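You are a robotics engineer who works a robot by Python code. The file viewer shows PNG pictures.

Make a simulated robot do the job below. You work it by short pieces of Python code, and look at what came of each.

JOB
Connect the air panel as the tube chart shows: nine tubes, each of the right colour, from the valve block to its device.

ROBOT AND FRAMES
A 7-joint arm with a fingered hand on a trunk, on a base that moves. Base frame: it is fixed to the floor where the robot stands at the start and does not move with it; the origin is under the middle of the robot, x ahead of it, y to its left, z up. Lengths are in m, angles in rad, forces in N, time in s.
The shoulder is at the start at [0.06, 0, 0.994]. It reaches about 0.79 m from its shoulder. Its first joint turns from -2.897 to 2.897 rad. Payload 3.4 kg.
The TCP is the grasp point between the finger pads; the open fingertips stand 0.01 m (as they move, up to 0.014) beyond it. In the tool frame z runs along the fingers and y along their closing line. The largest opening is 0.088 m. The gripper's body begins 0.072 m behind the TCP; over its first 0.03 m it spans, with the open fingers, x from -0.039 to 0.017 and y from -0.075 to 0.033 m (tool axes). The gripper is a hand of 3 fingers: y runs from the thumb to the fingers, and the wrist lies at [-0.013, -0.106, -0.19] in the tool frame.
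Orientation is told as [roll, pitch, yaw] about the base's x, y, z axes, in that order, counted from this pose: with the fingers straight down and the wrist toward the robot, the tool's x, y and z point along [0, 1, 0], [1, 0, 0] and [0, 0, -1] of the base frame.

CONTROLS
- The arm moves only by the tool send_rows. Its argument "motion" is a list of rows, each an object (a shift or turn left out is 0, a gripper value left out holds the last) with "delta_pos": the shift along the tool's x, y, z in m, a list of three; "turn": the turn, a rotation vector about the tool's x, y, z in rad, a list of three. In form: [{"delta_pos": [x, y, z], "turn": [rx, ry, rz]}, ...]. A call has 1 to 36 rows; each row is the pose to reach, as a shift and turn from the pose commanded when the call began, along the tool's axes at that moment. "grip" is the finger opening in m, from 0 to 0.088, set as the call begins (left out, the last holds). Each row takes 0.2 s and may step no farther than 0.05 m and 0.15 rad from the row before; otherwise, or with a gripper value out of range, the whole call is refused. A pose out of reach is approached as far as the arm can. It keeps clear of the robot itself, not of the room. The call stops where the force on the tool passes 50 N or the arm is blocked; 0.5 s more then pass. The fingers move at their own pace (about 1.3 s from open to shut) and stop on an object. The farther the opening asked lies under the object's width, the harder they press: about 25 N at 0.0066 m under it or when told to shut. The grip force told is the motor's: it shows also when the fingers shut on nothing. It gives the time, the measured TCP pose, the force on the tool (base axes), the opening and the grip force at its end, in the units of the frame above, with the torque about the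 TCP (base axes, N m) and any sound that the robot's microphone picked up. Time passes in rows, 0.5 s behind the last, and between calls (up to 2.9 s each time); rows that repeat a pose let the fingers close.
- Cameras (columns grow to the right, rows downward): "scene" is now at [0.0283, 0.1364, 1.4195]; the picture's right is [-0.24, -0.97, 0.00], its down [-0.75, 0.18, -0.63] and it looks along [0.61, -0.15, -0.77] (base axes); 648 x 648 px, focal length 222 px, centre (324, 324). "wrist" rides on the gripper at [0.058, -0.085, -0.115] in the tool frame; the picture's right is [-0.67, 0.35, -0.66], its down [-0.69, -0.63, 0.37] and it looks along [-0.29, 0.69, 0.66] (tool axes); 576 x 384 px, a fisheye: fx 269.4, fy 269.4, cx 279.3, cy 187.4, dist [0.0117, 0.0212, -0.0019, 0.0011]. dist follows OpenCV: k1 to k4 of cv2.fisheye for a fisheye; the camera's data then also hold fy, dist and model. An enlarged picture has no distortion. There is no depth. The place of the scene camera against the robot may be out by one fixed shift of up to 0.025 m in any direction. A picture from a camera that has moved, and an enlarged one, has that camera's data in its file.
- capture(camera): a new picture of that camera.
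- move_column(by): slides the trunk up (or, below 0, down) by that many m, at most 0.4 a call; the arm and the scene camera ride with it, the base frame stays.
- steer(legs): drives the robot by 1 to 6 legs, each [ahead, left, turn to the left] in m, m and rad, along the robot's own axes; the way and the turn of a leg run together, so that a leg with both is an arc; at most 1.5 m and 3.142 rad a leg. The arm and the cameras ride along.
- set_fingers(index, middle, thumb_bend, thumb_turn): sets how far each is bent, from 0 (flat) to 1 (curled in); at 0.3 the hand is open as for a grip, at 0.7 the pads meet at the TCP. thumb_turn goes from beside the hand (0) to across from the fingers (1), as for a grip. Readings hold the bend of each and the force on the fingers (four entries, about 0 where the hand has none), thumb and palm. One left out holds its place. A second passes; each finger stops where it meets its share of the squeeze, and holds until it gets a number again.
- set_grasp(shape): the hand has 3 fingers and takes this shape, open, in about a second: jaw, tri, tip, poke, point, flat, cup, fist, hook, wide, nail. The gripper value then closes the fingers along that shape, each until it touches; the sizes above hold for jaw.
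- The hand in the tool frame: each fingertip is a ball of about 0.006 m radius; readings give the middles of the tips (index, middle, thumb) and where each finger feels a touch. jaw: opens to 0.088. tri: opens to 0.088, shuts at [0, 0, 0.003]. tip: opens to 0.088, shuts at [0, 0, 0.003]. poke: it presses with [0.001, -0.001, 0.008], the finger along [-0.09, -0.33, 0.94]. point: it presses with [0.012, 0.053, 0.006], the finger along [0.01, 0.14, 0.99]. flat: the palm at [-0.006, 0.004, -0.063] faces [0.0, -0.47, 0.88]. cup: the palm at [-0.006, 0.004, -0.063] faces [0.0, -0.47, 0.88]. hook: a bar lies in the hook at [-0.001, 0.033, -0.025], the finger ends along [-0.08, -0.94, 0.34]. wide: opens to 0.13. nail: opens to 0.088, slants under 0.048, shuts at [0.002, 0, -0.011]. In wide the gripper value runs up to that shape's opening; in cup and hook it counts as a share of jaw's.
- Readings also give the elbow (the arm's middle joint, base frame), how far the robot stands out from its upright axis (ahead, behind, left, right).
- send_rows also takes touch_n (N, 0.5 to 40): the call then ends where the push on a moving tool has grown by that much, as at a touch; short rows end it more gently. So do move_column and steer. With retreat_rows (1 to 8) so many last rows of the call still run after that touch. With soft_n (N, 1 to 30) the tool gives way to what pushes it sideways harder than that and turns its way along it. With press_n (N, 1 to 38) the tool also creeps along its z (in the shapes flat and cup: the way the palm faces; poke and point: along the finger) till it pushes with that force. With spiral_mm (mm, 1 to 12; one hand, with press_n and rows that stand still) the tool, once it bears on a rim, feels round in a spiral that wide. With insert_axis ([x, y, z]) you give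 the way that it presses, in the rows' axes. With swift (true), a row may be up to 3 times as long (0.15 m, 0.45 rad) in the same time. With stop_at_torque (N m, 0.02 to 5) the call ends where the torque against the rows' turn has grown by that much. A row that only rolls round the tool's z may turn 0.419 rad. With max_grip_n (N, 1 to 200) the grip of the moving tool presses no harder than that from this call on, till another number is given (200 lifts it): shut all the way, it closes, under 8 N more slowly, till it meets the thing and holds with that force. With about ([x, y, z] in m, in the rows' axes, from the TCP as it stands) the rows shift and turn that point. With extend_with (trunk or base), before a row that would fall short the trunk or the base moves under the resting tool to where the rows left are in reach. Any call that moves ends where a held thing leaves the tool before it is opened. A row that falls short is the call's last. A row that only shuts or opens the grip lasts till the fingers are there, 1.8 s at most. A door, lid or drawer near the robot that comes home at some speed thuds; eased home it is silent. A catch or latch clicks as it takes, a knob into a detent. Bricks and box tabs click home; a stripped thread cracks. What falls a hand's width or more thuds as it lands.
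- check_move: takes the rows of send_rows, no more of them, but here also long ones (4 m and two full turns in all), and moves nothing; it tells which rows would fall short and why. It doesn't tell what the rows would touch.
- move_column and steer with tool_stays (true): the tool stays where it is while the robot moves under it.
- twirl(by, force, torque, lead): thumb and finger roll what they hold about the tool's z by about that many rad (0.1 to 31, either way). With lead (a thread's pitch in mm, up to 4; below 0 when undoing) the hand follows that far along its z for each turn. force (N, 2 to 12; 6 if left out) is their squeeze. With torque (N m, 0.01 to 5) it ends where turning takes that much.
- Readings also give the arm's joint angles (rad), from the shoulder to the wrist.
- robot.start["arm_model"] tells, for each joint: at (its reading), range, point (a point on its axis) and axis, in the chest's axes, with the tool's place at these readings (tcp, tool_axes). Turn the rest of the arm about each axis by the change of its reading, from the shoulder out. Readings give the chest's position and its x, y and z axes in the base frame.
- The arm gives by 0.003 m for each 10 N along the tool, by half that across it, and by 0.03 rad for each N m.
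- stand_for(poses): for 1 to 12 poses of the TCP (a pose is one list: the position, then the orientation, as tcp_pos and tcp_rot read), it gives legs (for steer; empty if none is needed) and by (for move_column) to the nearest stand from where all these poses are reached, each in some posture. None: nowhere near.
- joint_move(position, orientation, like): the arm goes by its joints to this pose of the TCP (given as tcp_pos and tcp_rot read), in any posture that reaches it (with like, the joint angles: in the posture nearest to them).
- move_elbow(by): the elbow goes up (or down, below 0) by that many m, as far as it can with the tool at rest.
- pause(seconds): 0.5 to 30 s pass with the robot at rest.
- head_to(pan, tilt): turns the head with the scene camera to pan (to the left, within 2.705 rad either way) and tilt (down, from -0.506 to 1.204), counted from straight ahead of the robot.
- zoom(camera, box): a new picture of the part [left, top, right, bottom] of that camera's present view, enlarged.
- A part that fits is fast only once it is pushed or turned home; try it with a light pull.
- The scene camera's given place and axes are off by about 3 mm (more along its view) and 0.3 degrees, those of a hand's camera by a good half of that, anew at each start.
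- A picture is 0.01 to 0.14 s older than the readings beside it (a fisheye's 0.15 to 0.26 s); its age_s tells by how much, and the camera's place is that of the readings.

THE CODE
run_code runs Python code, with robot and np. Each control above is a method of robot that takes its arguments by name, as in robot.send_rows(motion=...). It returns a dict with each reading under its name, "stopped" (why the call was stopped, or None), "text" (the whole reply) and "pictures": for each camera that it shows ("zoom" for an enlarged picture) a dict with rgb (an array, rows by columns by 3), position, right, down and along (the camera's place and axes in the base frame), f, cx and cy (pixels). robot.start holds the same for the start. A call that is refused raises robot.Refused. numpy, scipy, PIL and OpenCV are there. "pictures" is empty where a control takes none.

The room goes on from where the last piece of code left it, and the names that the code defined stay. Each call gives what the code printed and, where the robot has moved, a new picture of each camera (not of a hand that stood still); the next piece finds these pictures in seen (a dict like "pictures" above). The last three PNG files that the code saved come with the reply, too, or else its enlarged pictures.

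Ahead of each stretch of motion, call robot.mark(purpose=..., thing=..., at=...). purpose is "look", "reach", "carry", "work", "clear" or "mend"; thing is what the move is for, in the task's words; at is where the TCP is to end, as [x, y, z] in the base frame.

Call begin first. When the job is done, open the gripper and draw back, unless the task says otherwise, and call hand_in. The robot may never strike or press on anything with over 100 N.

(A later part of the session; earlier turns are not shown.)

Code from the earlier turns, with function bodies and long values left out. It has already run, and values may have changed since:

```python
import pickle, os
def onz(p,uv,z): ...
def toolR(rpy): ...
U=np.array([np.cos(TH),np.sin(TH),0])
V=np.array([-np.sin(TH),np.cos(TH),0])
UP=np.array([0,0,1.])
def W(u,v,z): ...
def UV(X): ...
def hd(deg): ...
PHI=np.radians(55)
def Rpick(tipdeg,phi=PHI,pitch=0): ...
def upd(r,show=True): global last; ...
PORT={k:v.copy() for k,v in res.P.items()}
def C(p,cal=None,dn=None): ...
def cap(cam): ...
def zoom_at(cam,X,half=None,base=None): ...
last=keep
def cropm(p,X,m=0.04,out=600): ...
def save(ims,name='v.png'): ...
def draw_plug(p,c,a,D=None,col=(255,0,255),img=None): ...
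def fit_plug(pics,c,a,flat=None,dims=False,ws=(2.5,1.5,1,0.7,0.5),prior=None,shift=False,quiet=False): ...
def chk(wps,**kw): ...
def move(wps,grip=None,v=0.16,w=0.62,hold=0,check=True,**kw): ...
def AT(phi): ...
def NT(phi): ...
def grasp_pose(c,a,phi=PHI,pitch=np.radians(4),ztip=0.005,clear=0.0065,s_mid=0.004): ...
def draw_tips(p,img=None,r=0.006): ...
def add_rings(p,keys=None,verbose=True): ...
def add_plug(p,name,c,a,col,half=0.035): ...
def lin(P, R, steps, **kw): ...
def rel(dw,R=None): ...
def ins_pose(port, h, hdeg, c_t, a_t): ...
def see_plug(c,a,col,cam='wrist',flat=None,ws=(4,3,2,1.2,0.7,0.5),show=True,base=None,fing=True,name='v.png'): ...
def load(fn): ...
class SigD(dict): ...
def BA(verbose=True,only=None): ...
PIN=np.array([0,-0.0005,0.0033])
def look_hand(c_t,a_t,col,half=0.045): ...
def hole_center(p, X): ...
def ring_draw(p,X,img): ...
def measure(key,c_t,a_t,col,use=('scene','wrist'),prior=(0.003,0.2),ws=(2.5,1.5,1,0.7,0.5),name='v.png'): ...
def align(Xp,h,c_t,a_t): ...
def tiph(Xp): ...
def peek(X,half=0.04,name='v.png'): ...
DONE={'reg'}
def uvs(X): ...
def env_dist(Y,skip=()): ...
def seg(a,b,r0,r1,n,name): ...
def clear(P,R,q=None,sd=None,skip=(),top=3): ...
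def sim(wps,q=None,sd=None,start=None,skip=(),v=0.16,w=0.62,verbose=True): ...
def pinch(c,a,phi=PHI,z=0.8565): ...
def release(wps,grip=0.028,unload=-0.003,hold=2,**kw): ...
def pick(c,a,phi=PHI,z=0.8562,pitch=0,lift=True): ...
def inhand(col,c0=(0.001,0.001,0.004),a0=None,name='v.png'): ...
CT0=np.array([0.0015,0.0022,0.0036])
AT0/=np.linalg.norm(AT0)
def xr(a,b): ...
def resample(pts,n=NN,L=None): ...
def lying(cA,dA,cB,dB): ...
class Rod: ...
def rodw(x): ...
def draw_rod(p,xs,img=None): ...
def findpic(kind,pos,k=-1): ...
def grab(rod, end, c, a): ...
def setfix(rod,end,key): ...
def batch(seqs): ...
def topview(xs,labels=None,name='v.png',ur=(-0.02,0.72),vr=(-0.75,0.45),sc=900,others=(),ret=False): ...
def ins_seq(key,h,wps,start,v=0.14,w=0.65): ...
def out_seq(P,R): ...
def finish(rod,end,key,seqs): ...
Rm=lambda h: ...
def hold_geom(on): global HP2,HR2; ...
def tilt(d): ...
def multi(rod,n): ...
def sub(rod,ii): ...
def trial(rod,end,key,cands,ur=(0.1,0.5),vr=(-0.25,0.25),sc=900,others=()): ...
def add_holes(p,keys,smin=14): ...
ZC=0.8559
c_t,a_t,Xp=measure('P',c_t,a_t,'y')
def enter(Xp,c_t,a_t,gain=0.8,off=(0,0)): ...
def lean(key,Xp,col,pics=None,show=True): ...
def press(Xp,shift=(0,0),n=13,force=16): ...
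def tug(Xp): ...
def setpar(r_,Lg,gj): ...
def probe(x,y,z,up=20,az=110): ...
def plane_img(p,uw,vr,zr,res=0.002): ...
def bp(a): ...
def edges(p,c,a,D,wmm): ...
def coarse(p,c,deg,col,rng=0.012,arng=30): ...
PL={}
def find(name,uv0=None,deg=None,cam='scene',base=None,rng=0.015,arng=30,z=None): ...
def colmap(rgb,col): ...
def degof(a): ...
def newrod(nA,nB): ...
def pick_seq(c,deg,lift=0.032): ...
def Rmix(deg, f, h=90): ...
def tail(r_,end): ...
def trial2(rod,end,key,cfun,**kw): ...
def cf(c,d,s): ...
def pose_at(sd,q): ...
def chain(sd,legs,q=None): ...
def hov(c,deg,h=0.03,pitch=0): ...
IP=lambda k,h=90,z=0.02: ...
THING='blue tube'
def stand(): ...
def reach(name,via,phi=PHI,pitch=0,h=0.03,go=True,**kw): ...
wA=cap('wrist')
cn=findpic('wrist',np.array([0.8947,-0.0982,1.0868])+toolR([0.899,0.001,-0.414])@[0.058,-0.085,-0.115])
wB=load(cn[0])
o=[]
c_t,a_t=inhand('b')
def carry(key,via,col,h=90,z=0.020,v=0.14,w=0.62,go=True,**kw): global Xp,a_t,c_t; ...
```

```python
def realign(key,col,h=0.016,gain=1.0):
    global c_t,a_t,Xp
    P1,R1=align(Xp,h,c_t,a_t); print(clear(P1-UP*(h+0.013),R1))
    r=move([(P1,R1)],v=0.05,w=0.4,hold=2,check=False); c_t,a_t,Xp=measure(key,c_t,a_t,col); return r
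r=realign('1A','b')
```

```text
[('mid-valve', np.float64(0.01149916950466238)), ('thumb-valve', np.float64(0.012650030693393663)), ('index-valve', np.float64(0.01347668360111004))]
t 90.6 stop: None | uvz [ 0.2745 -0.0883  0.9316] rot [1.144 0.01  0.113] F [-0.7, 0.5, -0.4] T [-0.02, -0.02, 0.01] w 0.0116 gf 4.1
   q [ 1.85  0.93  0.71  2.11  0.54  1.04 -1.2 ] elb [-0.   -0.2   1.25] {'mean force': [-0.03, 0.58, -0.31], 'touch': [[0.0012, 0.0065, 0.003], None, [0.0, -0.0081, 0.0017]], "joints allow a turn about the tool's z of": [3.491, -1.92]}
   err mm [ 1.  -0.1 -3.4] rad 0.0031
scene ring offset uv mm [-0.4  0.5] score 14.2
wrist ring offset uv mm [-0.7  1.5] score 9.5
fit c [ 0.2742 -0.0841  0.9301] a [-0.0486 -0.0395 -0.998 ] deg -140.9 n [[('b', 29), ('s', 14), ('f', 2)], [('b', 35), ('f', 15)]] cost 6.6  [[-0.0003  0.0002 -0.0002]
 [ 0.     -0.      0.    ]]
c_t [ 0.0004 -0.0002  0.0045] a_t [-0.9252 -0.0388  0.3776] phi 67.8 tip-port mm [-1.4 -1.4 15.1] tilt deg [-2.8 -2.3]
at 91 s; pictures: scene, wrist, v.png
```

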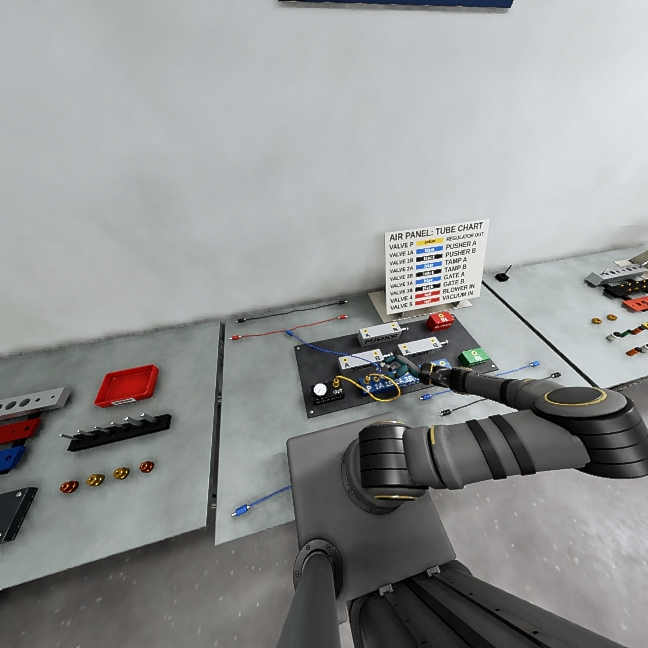

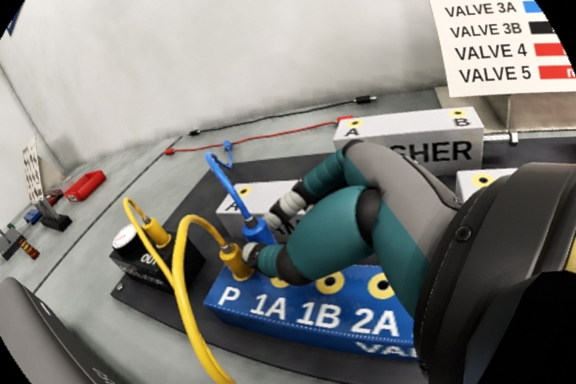

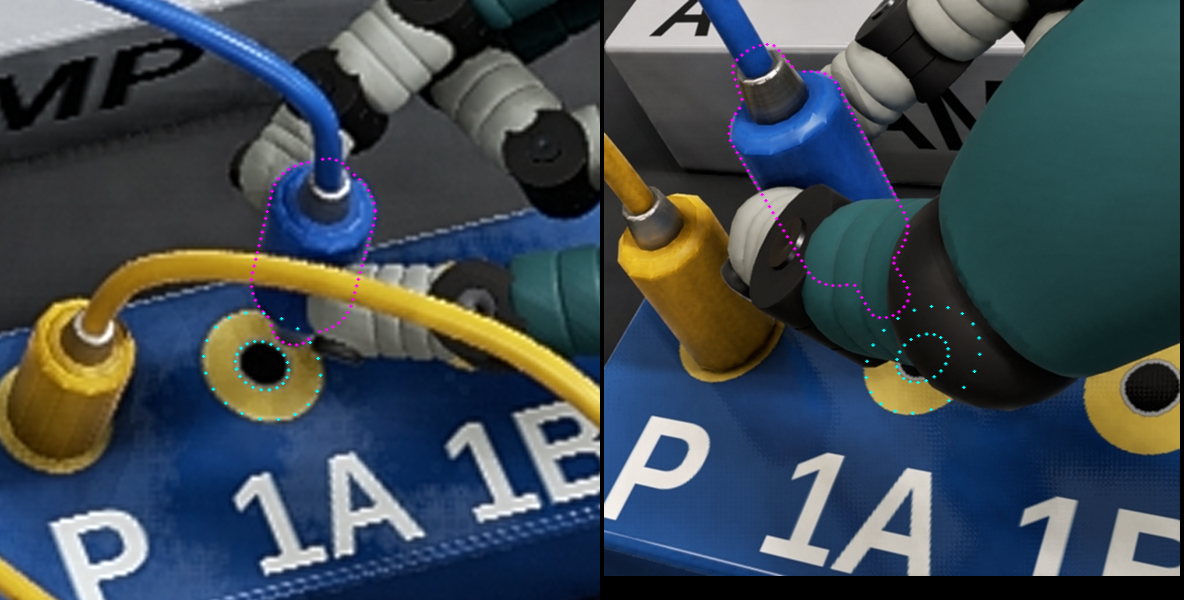

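```python
hs,hw=measure.pics
bs=cap('scene'); bw=cap('wrist'); XP=PORT['P']+(Xp-PORT['1A'])
ps_=cropm(zoom_at('scene',XP,base=bs),XP+UP*0.015,0.04); ps_['position']=hs['position']; pw_=zoom_at('wrist',XP+UP*0.015,48,bw)
for p in(ps_,pw_): p['col']='y'
c1,a1=fit_plug([ps_,pw_],XP+UP*0.013,-UP,prior=(0.003,0.2),shift=True,ws=(1.5,1,0.7,0.5)); print((UV(c1)-UV(XP))*1000,np.degrees([a1@U,a1@V]))
save([ring_draw(p,XP,draw_plug(p,c1+s,a1)) for p,s in zip((ps_,pw_),fit_plug.sh)])
```

```text
fit c [ 0.2736 -0.0504  0.9044] a [ 0.0095  0.0028 -1.    ] deg 16.6 n [[('b', 72), ('s', 11)], [('b', 72), ('s', 4), ('f', 2)]] cost 7.2  [[-0. -0.  0.]
 [ 0. -0.  0.]]
[-0.8358 -0.8917 14.0991] [0.5422 0.1618]
at 91 s; pictures: v.png
```

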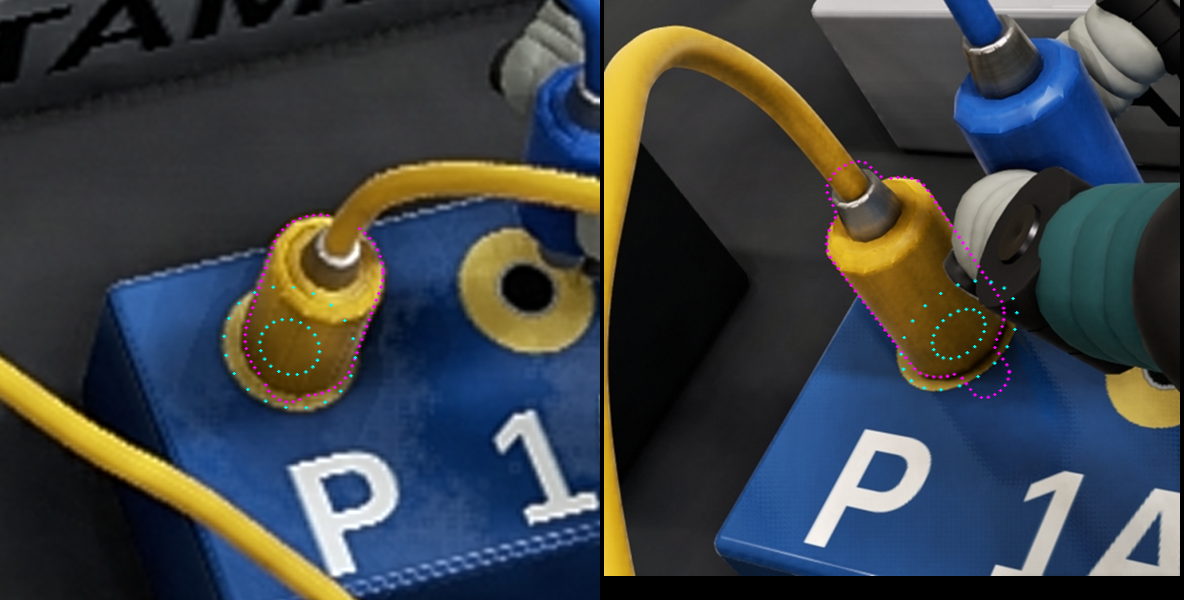

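```python
r=enter(Xp,c_t,a_t,gain=0.4,off=(-0.001,-0.0006))
c1,a1=lean('1A',Xp,'b')
```

```text
t 93.5 stop: stopped in row 11: the force on the tool changed by as much as was asked; the commanded pose now lies on the row's line, as far along as the tool got | uvz [ 0.2741 -0.0874  0.9144] rot [ 1.158 -0.014  0.116] F [-0.2, -0.1, -1.9] T [-0.01, 0.0, 0.01] w 0.0105 gf 9.7
   q [ 1.83  1.01  0.68  2.08  0.52  1.03 -1.24] elb [ 0.   -0.2   1.23] {'touch': [[0.0009, 0.0056, 0.0029], None, [-0.0002, -0.0077, 0.002]], "joints allow a turn about the tool's z of": [3.491, -1.92], 'stopped in row 11': "the force on the tool changed by as much as was asked; the commanded pose now lies on the row's line, as far along as the tool got"}
tip mm [-1.2 -0.1 -2.1] [8.4, 0.0, 0.0, 0.0, 8.7, 0.0]
centre-port mm [-0.7 -0.3 21.1] tip [-0.4 -0.6 -3.6] tilt [ 0.9 -0.8] c_t [-0.0014 -0.0004  0.0044] a_t [-0.9213  0.0012  0.3888]
at 93 s; pictures: scene, wrist, v.png
```

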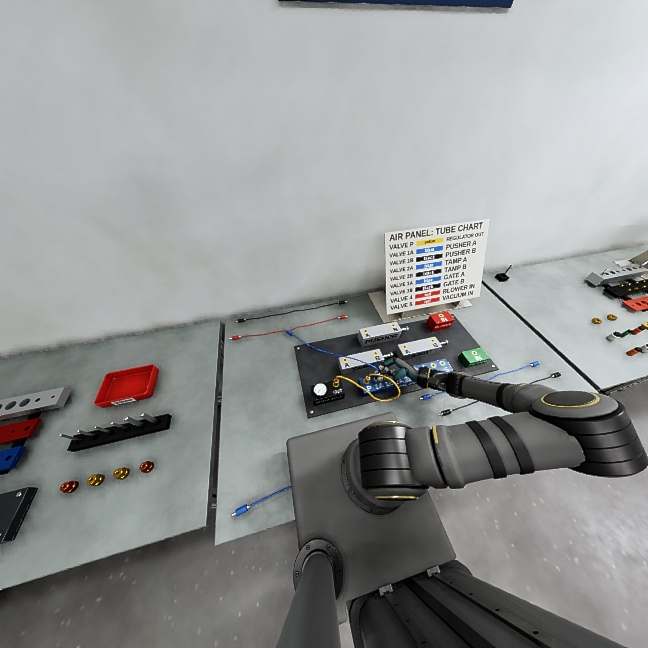

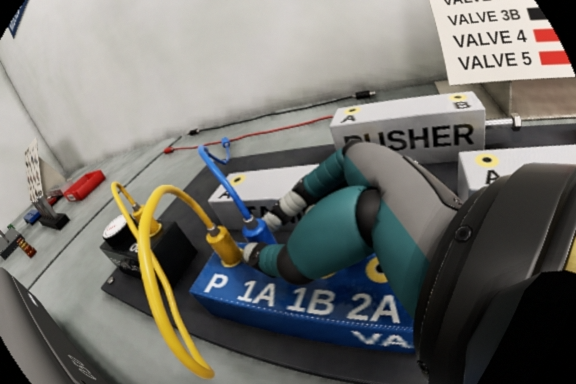

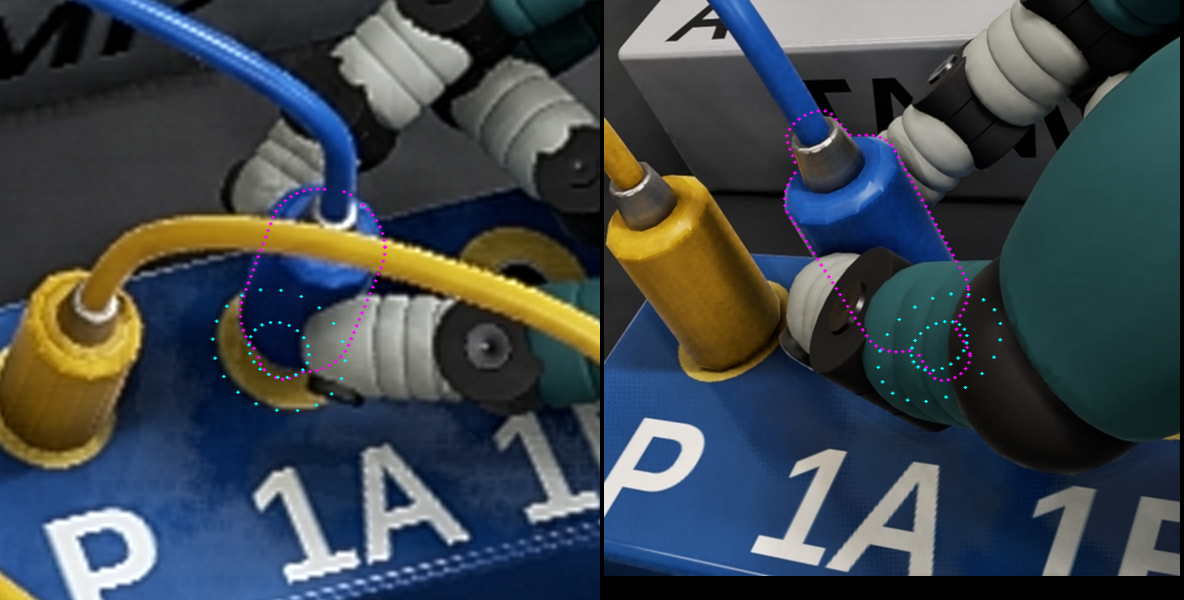

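```python
def tug(Xp):
    fz=last['contact_force'][2]; d=0.00050*(fz+4.0)
    r=upd(robot.send_rows(motion=[rel(UP*d*f) for f in (0.35,0.7,1,1)])); print('tip mm',np.round(tiph(Xp)*1000,1),r['finger forces']); return r
r=press(Xp,n=12)
if 'heard' in r: r=tug(Xp)
hs,hw=peek(Xp+UP*0.015)
bs=cap('scene'); c0=UV(onz(C(bs),(289,333),ZC)); print(c0); im=find('b3L',c0[:2],40,base=bs,arng=42)
save([im,zoom_at('scene',W(0.48,0.08,0.87),base=bs)],'v2.png')
```

```text
t 96.2 stop: None | uvz [ 0.2741 -0.0879  0.9052] rot [ 1.165 -0.017  0.115] F [1.7, -1.5, 10.1] T [0.03, 0.02, 0.0] w 0.0083 gf 24.0
   q [ 1.82  1.05  0.66  2.05  0.52  1.02 -1.26] elb [ 0.   -0.21  1.22] {'mean force': [1.22, -0.47, 9.15], 'touch': [[0.0014, 0.0065, 0.0033], None, [0.0024, -0.0084, 0.0019]], "joints allow a turn about the tool's z of": [3.491, -1.92], 'heard': 'snap'}
tip mm [ -1.1  -0.4 -11.2] [24.0, 0.1, 0.0, 0.0, 24.1, 0.1]
t 97.6 stop: None | uvz [ 0.2733 -0.0859  0.9089] rot [ 1.158 -0.013  0.115] F [-0.7, 0.2, -2.4] T [-0.01, 0.04, -0.03] w 0.0081 gf 24.0
   q [ 1.82  1.03  0.66  2.07  0.52  1.02 -1.25] elb [ 0.   -0.2   1.23] {'touch': [[0.0007, 0.0071, 0.0035], None, [-0.0011, -0.007, 0.0031]], "joints allow a turn about the tool's z of": [3.491, -1.92]}
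tip mm [-2.   1.4 -7.6] [17.8, 0.0, 0.1, 0.0, 19.1, 0.0]
[0.5562 0.1629 0.8559]
b3L 0.89 fit c [0.5563 0.1598 0.8559] a [0.7751 0.6318 0.    ] deg 39.2 n [[('b', 101), ('s', 10), ('f', 9)]] cost 2.2
at 98 s; pictures: scene, wrist, v.png, v2.png
```

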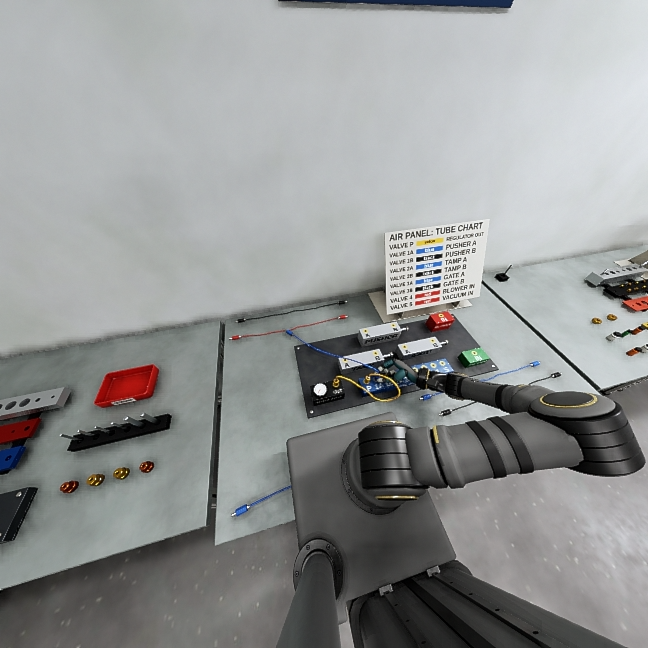

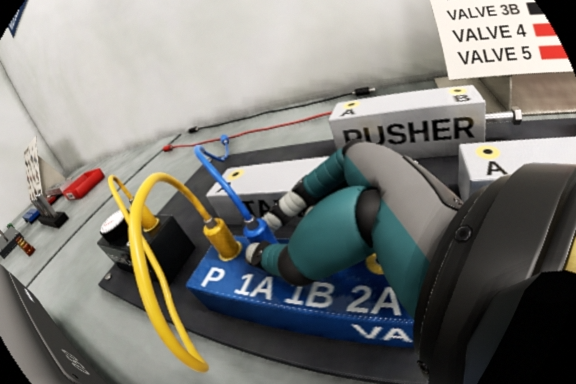

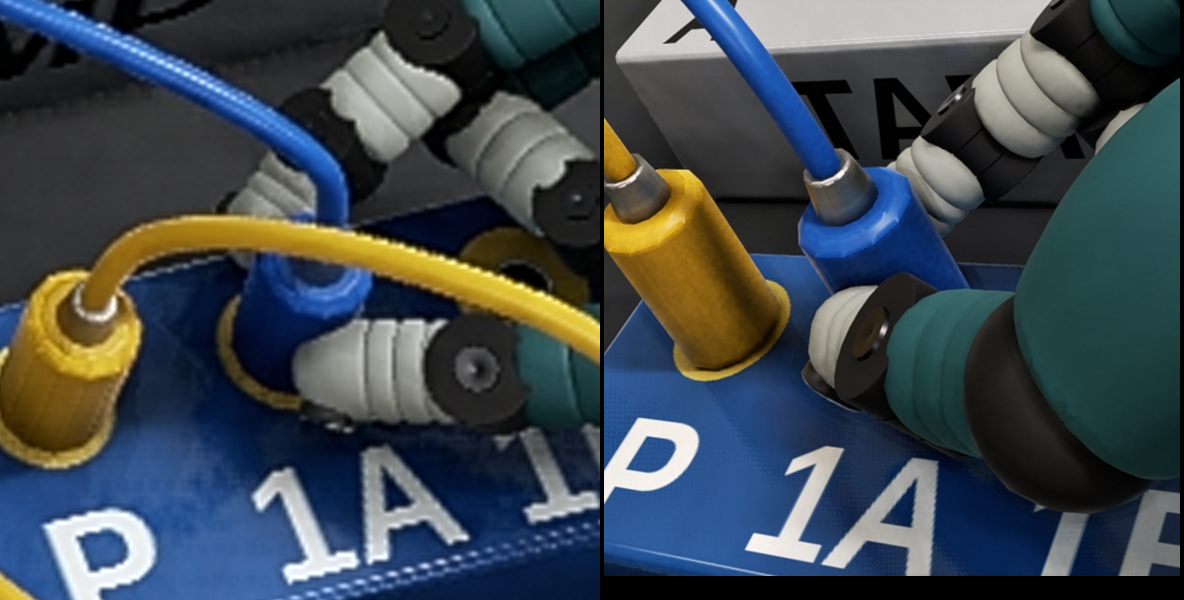

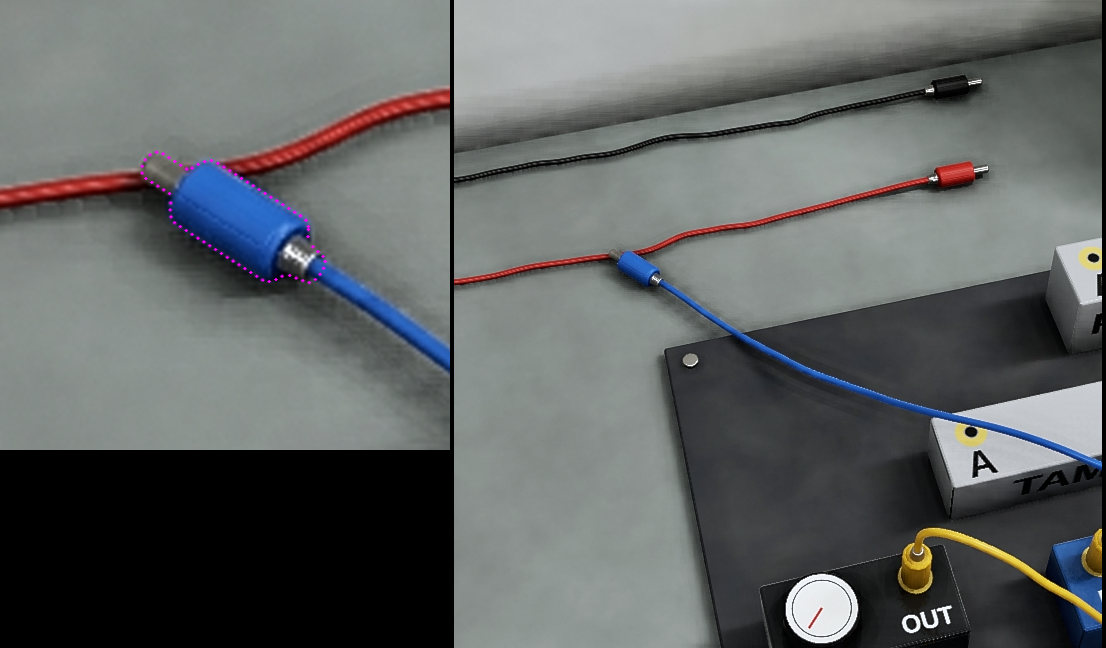

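```python
zz=zoom_at('scene',W(0.48,0.08,0.87),base=bs); print([np.round(UV(onz(C(zz),(x-454,y),0.851))[:2],3) for x,y in [(600,259),(640,252),(655,247),(680,236)]])
DONE.add('1A')
r=release(None,grip=0.025,unload=-0.002)
r=reach('b3L',[(W(0.33,-0.11,1.01),Rmix(-80,0.85)),(W(0.47,0.05,1.03),Rmix(-20,0.3))],w=0.7)
```

```text
[array([0.575, 0.184]), array([0.574, 0.157]), array([0.576, 0.146]), array([0.581, 0.129])]
t 99.4 stop: None | uvz [ 0.2733 -0.1219  0.9353] rot [ 1.159 -0.013  0.115] F [0.6, -0.6, 0.8] T [-0.02, -0.01, -0.01] w 0.0248 gf 0.1
   q [ 1.83  0.97  0.68  1.98  0.52  1.14 -1.18] elb [ 0.   -0.2   1.24] {"joints allow a turn about the tool's z of": [3.142, -1.571]}
sim rows 24 err 0.0001 margin 0.53 maxdq 0.13 q [ 0.6   1.37  1.08  1.2  -0.24  1.   -2.44] [('thumb-plug1A', 42), ('index-plug1A', 43), ('mid-valve', 47), ('index-plate', 56), ('thumb-valve', 63)]
24 rows: every row is in reach
t 104.8 stop: None | uvz [0.5551 0.1608 0.8883] rot [-0.61  -0.003  2.358] F [-0.5, -0.7, -0.1] T [-0.01, 0.02, -0.01] w 0.0248 gf 0.0
   q [ 0.59  1.37  1.07  1.2  -0.23  1.   -2.44] elb [ 0.27 -0.09  1.15] {'mean force': [-0.5, 0.35, -0.23], "joints allow a turn about the tool's z of": [6.283, -1.396]}
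   err mm [ 0.4  1.8 -0.3] rad 0.0058
b3L 0.81 fit c [0.5537 0.1575 0.8559] a [ 0.7663  0.6425 -0.    ] deg 40.0 n [[('b', 96), ('s', 9), ('f', 7)]] cost 2.9
at 105 s; pictures: scene, wrist, v.png
```

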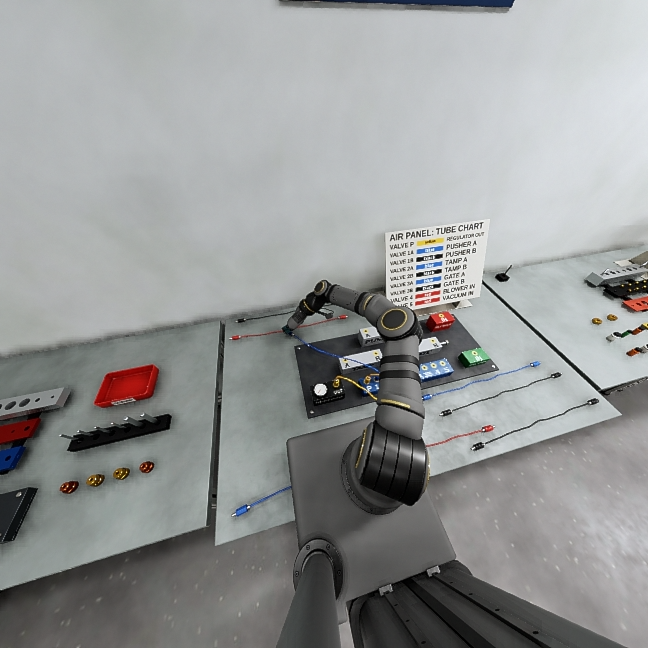

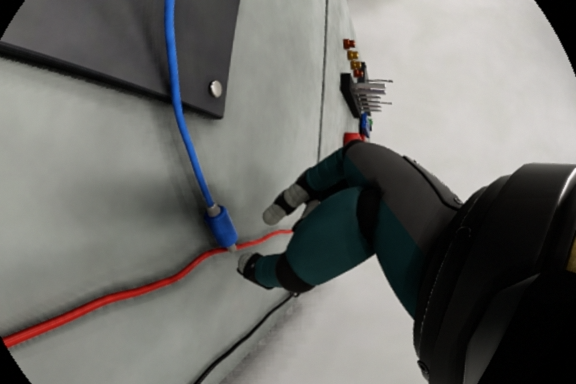

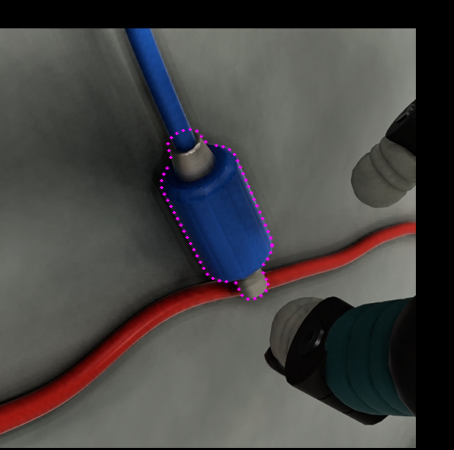

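```python
c,a=PL['b3L']; DEST=PORT['pA']+UP*0.015
r=pick(c-a*0.001,a,z=0.8550)
c_t,a_t=inhand('b',c0=(-0.001,0.0,0.0055))
```

```text
t 106.6 stop: None | uvz [0.5515 0.1572 0.8588] rot [-0.616  0.004  2.384] F [-0.5, -0.6, 3.6] T [0.02, -0.03, 0.0] w 0.0282 gf 6.0
   q [ 0.59  1.43  1.05  1.17 -0.25  0.99 -2.51] elb [ 0.27 -0.09  1.14] {'touch': [[0.0018, 0.0206, 0.0094], None, [0.0027, -0.0223, 0.0098]], "joints allow a turn about the tool's z of": [6.283, -1.396]}
[1.6, 0.1, 0.0, 0.1, 2.0, 0.0]
t 107.8 stop: None | uvz [0.5512 0.1565 0.8606] rot [-0.614  0.002  2.385] F [-1.2, -0.3, 4.6] T [0.04, 0.03, -0.02] w 0.0158 gf 10.1
   q [ 0.59  1.43  1.05  1.17 -0.24  0.99 -2.51] elb [ 0.27 -0.09  1.14] {'mean force': [-0.7, -0.12, 3.54], 'touch': [[0.0017, 0.0094, 0.0039], None, [0.0003, -0.0082, 0.0016]], "joints allow a turn about the tool's z of": [6.283, -1.396]}
[9.6, 0.1, 0.0, 0.0, 7.2, 0.0] [[0.0011, 0.0114, 0.0021], [-0.0073, -0.0026, -0.048], [-0.0009, -0.0114, 0.0017]]
t 110.0 stop: None | uvz [0.5505 0.1562 0.891 ] rot [-0.614  0.004  2.384] F [0.4, 0.1, 0.3] T [-0.03, -0.02, 0.02] w 0.0153 gf 4.5
   q [ 0.61  1.36  1.07  1.22 -0.23  1.01 -2.47] elb [ 0.27 -0.09  1.15] {'touch': [[-0.0004, 0.0074, 0.0016], None, [-0.0002, -0.0085, 0.0024]], "joints allow a turn about the tool's z of": [6.283, -1.396]}
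[3.1, 0.0, 0.1, 0.0, 3.1, 0.1] [[0.0005, 0.0106, 0.0039], [-0.0071, -0.0017, -0.0473], [-0.0009, -0.0114, 0.0017]]
in hand [-0.     -0.0009  0.0052] [-0.801   0.055   0.5961] n 0.0042 s 0.0030 phi 53.3
at 110 s; pictures: scene, wrist, v.png
```

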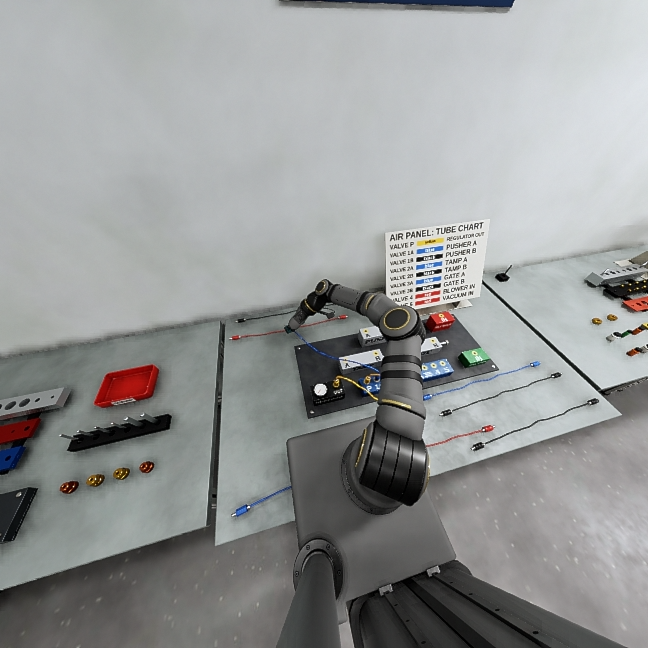

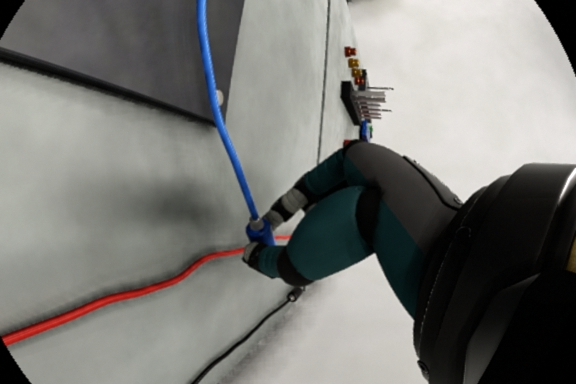

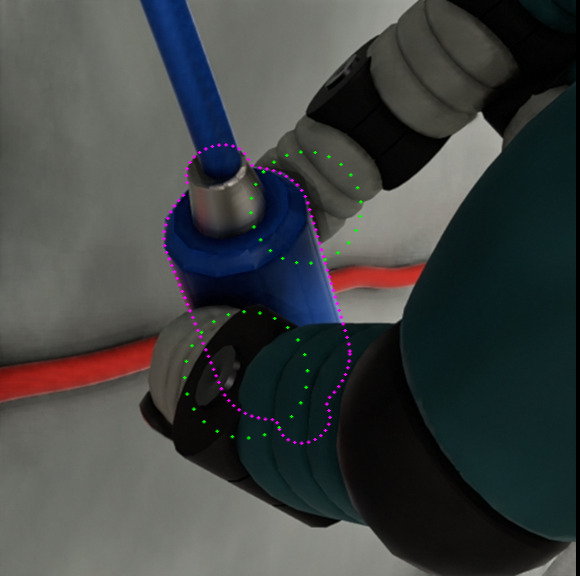

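```python
r=carry('pA',[(W(0.55,0.08,0.97),Rmix(-20,0.1)),(W(0.50,-0.05,0.99),Rmix(-80,0.5))],'b',w=0.65)
```

```text
sim rows 27 err 0.0001 margin 0.55 maxdq 0.11 q [ 1.28  0.94  0.66  1.62  0.69  0.94 -0.93] [('index-push', 46), ('thumb-push', 46), ('mid-push', 49), ('index-plate', 57), ('thumb-plate', 75)]
27 rows: every row is in reach
t 115.8 stop: None | uvz [ 0.4545 -0.1167  0.9587] rot [0.956 0.053 0.111] F [0.1, -0.4, 0.6] T [0.03, -0.02, 0.0] w 0.0139 gf 4.8
   q [ 1.28  0.93  0.67  1.62  0.68  0.94 -0.92] elb [ 0.12 -0.18  1.25] {'mean force': [-0.17, -0.32, -0.15], 'touch': [[0.0, 0.0075, 0.0034], None, [-0.0003, -0.0077, 0.0024]], "joints allow a turn about the tool's z of": [2.443, -1.396]}
   err mm [ 0.3 -0.4  0.6] rad 0.0085
scene ring offset uv mm [-0.3  0.3] score 10.9
wrist ring offset uv mm [-0.4  1.3] score 13.9
fit c [ 0.4558 -0.1135  0.9532] a [-0.0446 -0.0876 -0.9952] deg -117.0 n [[('b', 45), ('s', 20), ('f', 7)], [('b', 29), ('f', 16)]] cost 6.6  [[-0.0003  0.0001 -0.0003]
 [ 0.     -0.      0.    ]]
c_t [-0.0026  0.0017  0.0057] a_t [-0.8642  0.008   0.5031] phi 59.8 tip-port mm [ 1.8 -4.8 17.2] tilt deg [-2.6 -5. ]
at 116 s; pictures: scene, wrist, v.png
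```

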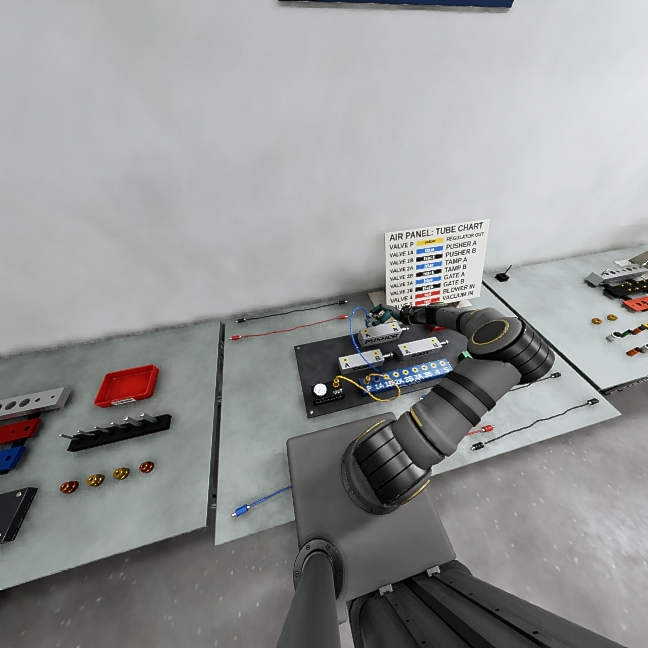

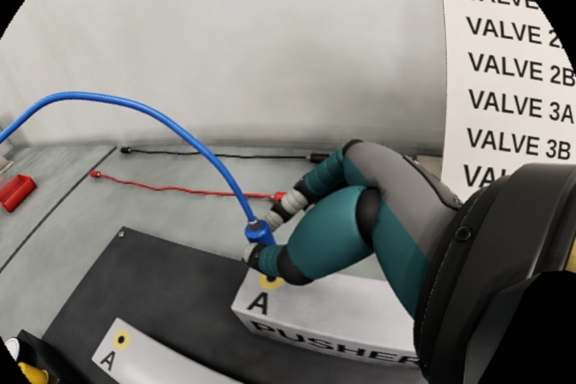

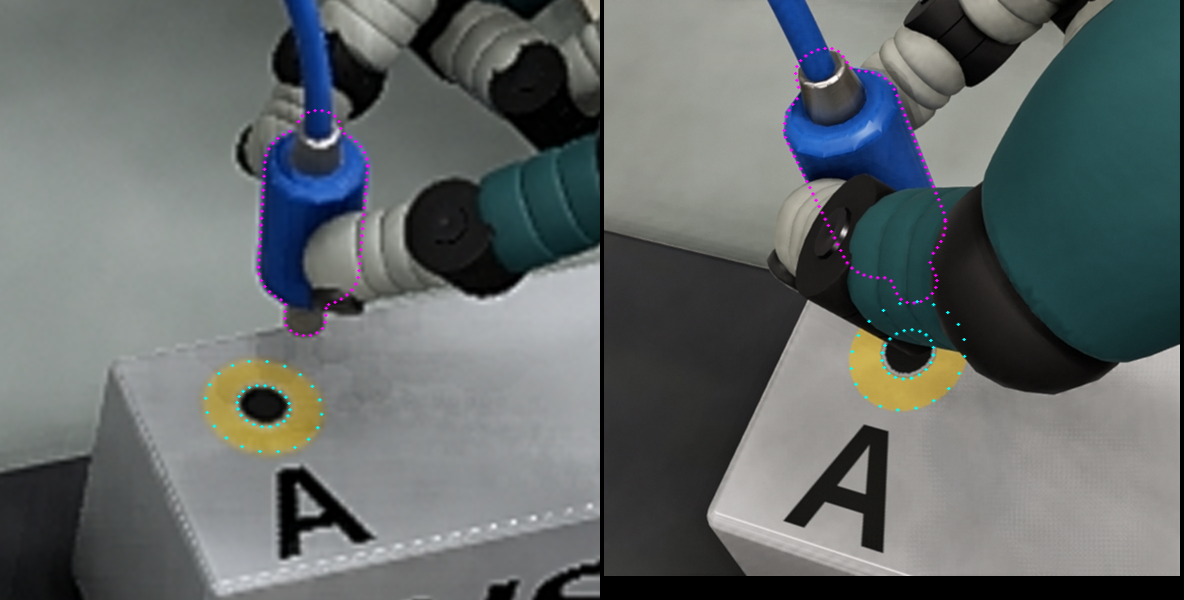

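```python
r=enter(Xp,c_t,a_t,gain=0.7,off=(-0.001,-0.0004))
c1,a1=lean('pA',Xp,'b')
```

```text
t 118.7 stop: stopped in row 12: the force on the tool changed by as much as was asked; the commanded pose now lies on the row's line, as far along as the tool got | uvz [ 0.4508 -0.1149  0.9359] rot [1.014 0.02  0.112] F [-0.5, 0.2, -2.6] T [0.0, -0.01, -0.01] w 0.0117 gf 9.4
   q [ 1.3   1.03  0.67  1.61  0.69  0.95 -0.99] elb [ 0.12 -0.19  1.23] {'touch': [[0.0006, 0.0067, 0.0026], None, [0.0002, -0.0076, 0.0026]], "joints allow a turn about the tool's z of": [2.443, -1.396], 'stopped in row 12': "the force on the tool changed by as much as was asked; the commanded pose now lies on the row's line, as far along as the tool got"}
tip mm [-0.8 -1.3 -5.5] [7.9, 0.1, 0.0, 0.0, 7.9, 0.0]
centre-port mm [-2.3  0.3 21.5] tip [-1.9 -0.3 -3.2] tilt [ 0.9 -1.4] c_t [-0.0002 -0.0002  0.0053] a_t [-0.8612  0.0354  0.507 ]
at 119 s; pictures: scene, wrist, v.png
```

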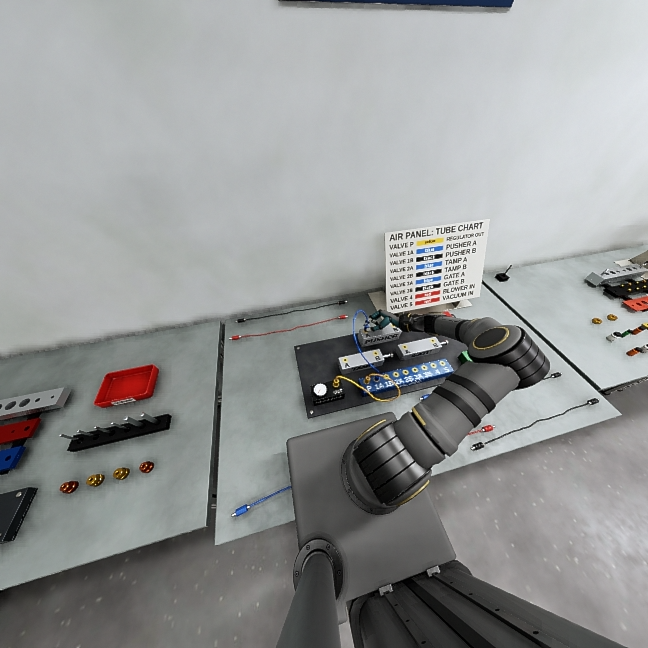

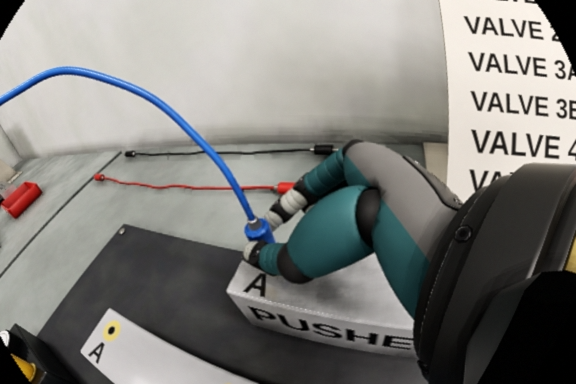

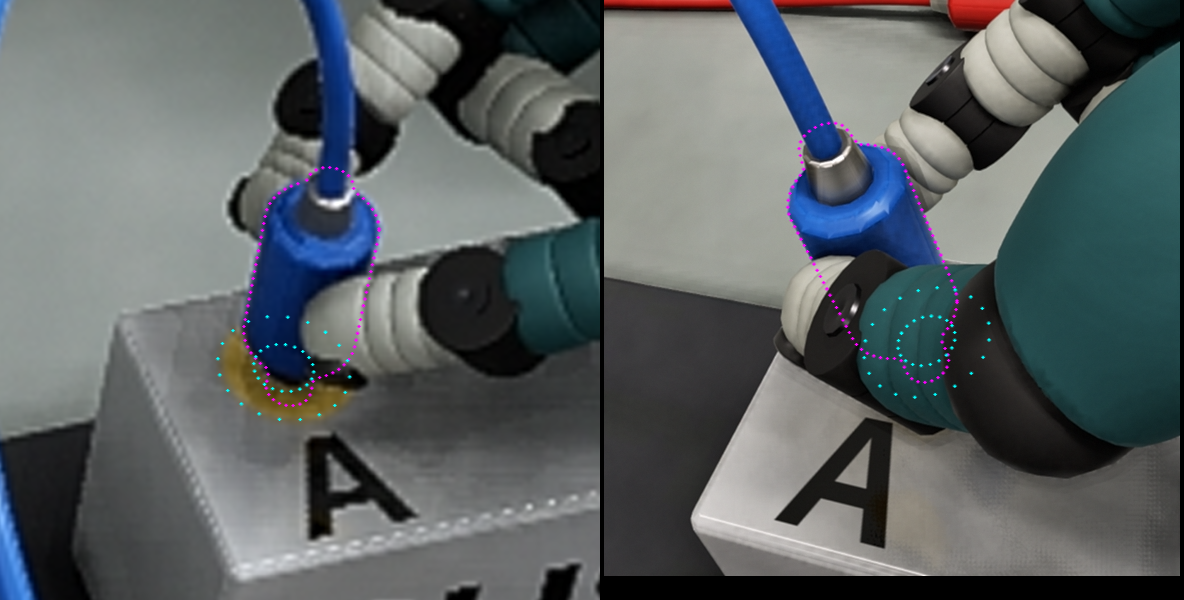

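```python
r=press(Xp,shift=(0.0007,0),n=12)
if 'heard' in r: r=tug(Xp)
hs,hw=peek(Xp+UP*0.015)
bs=cap('scene'); zs=zoom_at('scene',W(0.37,-0.08,0.96),base=bs); save([zs],'v2.png')
```

```text
t 121.3 stop: None | uvz [ 0.4516 -0.1151  0.9263] rot [1.02  0.011 0.112] F [-0.3, -1.5, 14.3] T [0.06, -0.01, -0.02] w 0.0112 gf 23.8
   q [ 1.29  1.07  0.66  1.58  0.69  0.95 -1.01] elb [ 0.12 -0.2   1.22] {'mean force': [0.86, -0.59, 10.03], 'touch': [[0.0007, 0.0071, 0.002], None, [0.0031, -0.0083, 0.0028]], "joints allow a turn about the tool's z of": [2.443, -1.222], 'heard': 'snap'}
tip mm [  0.2  -1.3 -15.1] [24.3, 0.0, 0.0, 0.0, 24.8, 0.0]
t 122.7 stop: None | uvz [ 0.4512 -0.1141  0.9307] rot [1.017 0.017 0.111] F [-1.0, -0.5, -1.9] T [-0.03, 0.07, -0.06] w 0.0114 gf 21.5
   q [ 1.3   1.05  0.66  1.6   0.69  0.95 -1.  ] elb [ 0.12 -0.2   1.22] {'touch': [[0.0039, 0.0065, 0.0029], None, [-0.0008, -0.0083, 0.0018]], "joints allow a turn about the tool's z of": [2.443, -1.396]}
tip mm [ -0.3  -0.4 -10.7] [11.4, 0.0, 0.0, 0.0, 13.4, 0.0]
at 123 s; pictures: scene, wrist, v.png, v2.png
```

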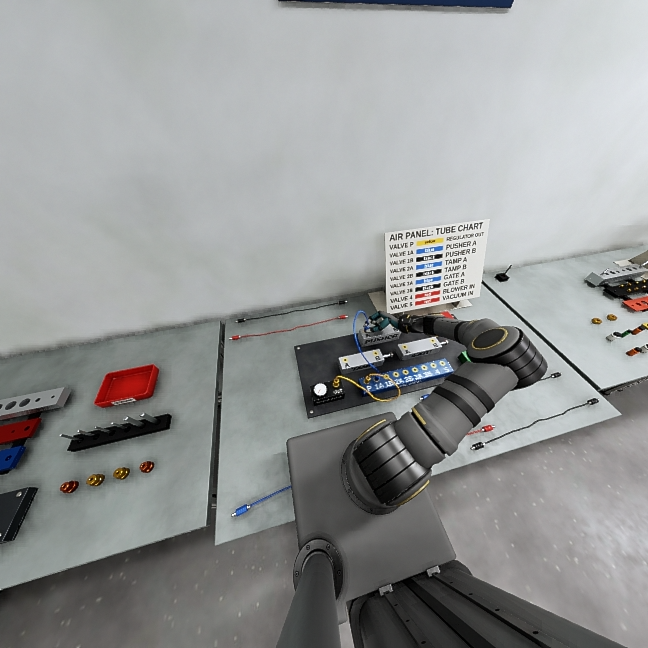

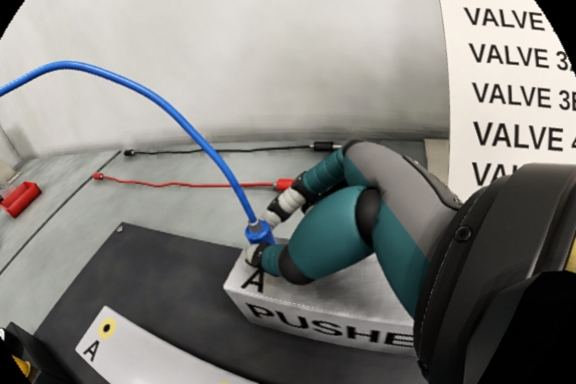

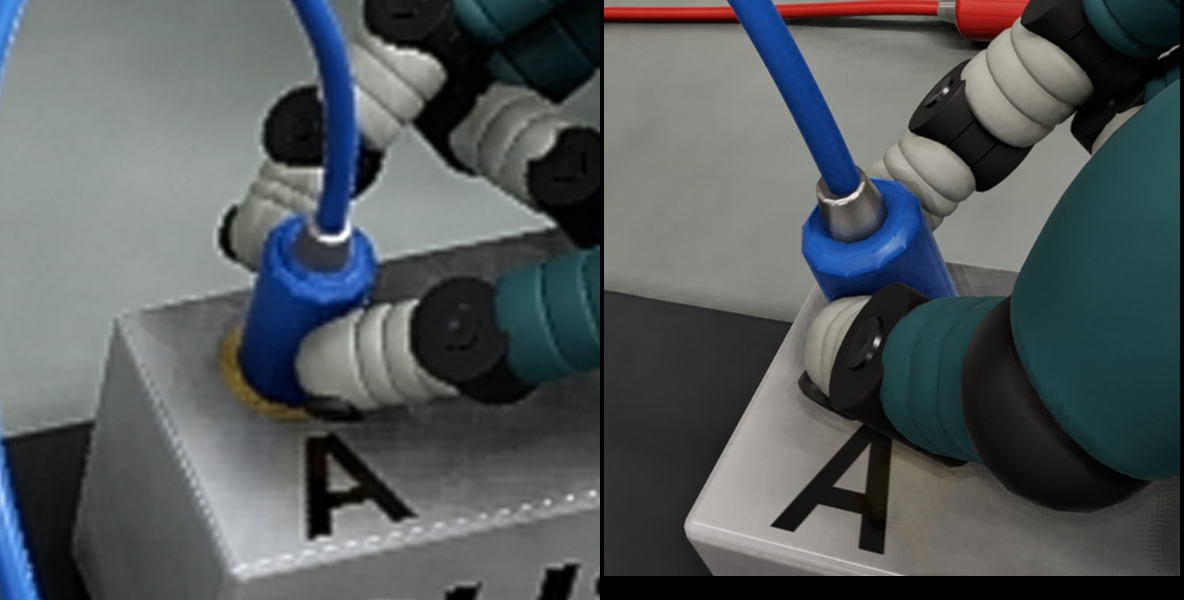

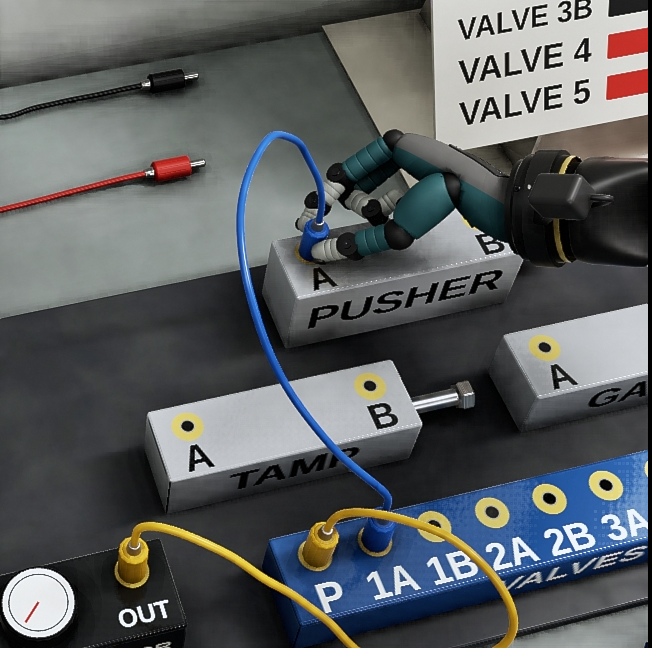

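```python
DONE.add('pA')
r=release(None,grip=0.026,unload=-0.0015)
THING='black tube'
PL['k3R']=(W(0.665,-0.088,ZC),hd(-83))
r=reach('k3R',[(W(0.52,-0.15,1.02),Rmix(-90,0.75)),(W(0.63,-0.11,0.98),Rmix(-85,0.2))],pitch=0.06)
```

```text
t 125.6 stop: None | uvz [ 0.4524 -0.1429  0.9601] rot [1.017 0.015 0.111] F [-0.1, 0.2, -0.1] T [-0.02, 0.02, -0.03] w 0.0271 gf 0.1
   q [ 1.3   1.01  0.65  1.5   0.67  1.06 -0.92] elb [ 0.12 -0.19  1.23] {"joints allow a turn about the tool's z of": [2.269, -1.222]}
sim rows 17 err 0.0000 margin 0.92 maxdq 0.18 q [-0.31  1.14 -0.6   1.24 -0.22  0.1   0.14] [('index-wall', -5), ('mid-wall', 0), ('palm-wall', 25), ('thumb-plugpA', 38), ('index-plugpA', 40)]
17 rows: every row is in reach
t 130.3 stop: None | uvz [ 0.664  -0.0875  0.8885] rot [-0.61  -0.057  0.229] F [-0.5, -0.3, 0.1] T [0.01, 0.03, 0.01] w 0.0276 gf 0.0
   q [-0.3   1.13 -0.59  1.24 -0.22  0.1   0.13] elb [0.28 0.08 1.2 ] {'mean force': [0.02, -0.38, 0.05], "joints allow a turn about the tool's z of": [1.222, -0.873]}
   err mm [-0.9 -1.5 -0.1] rad 0.0034
k3R 0.53 fit c [ 0.6641 -0.0886  0.8559] a [ 0.135  -0.9909 -0.    ] deg -82.2 n [[('b', 58), ('s', 0), ('f', 2)]] cost 4.5
at 130 s; pictures: scene, wrist, v.png
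```

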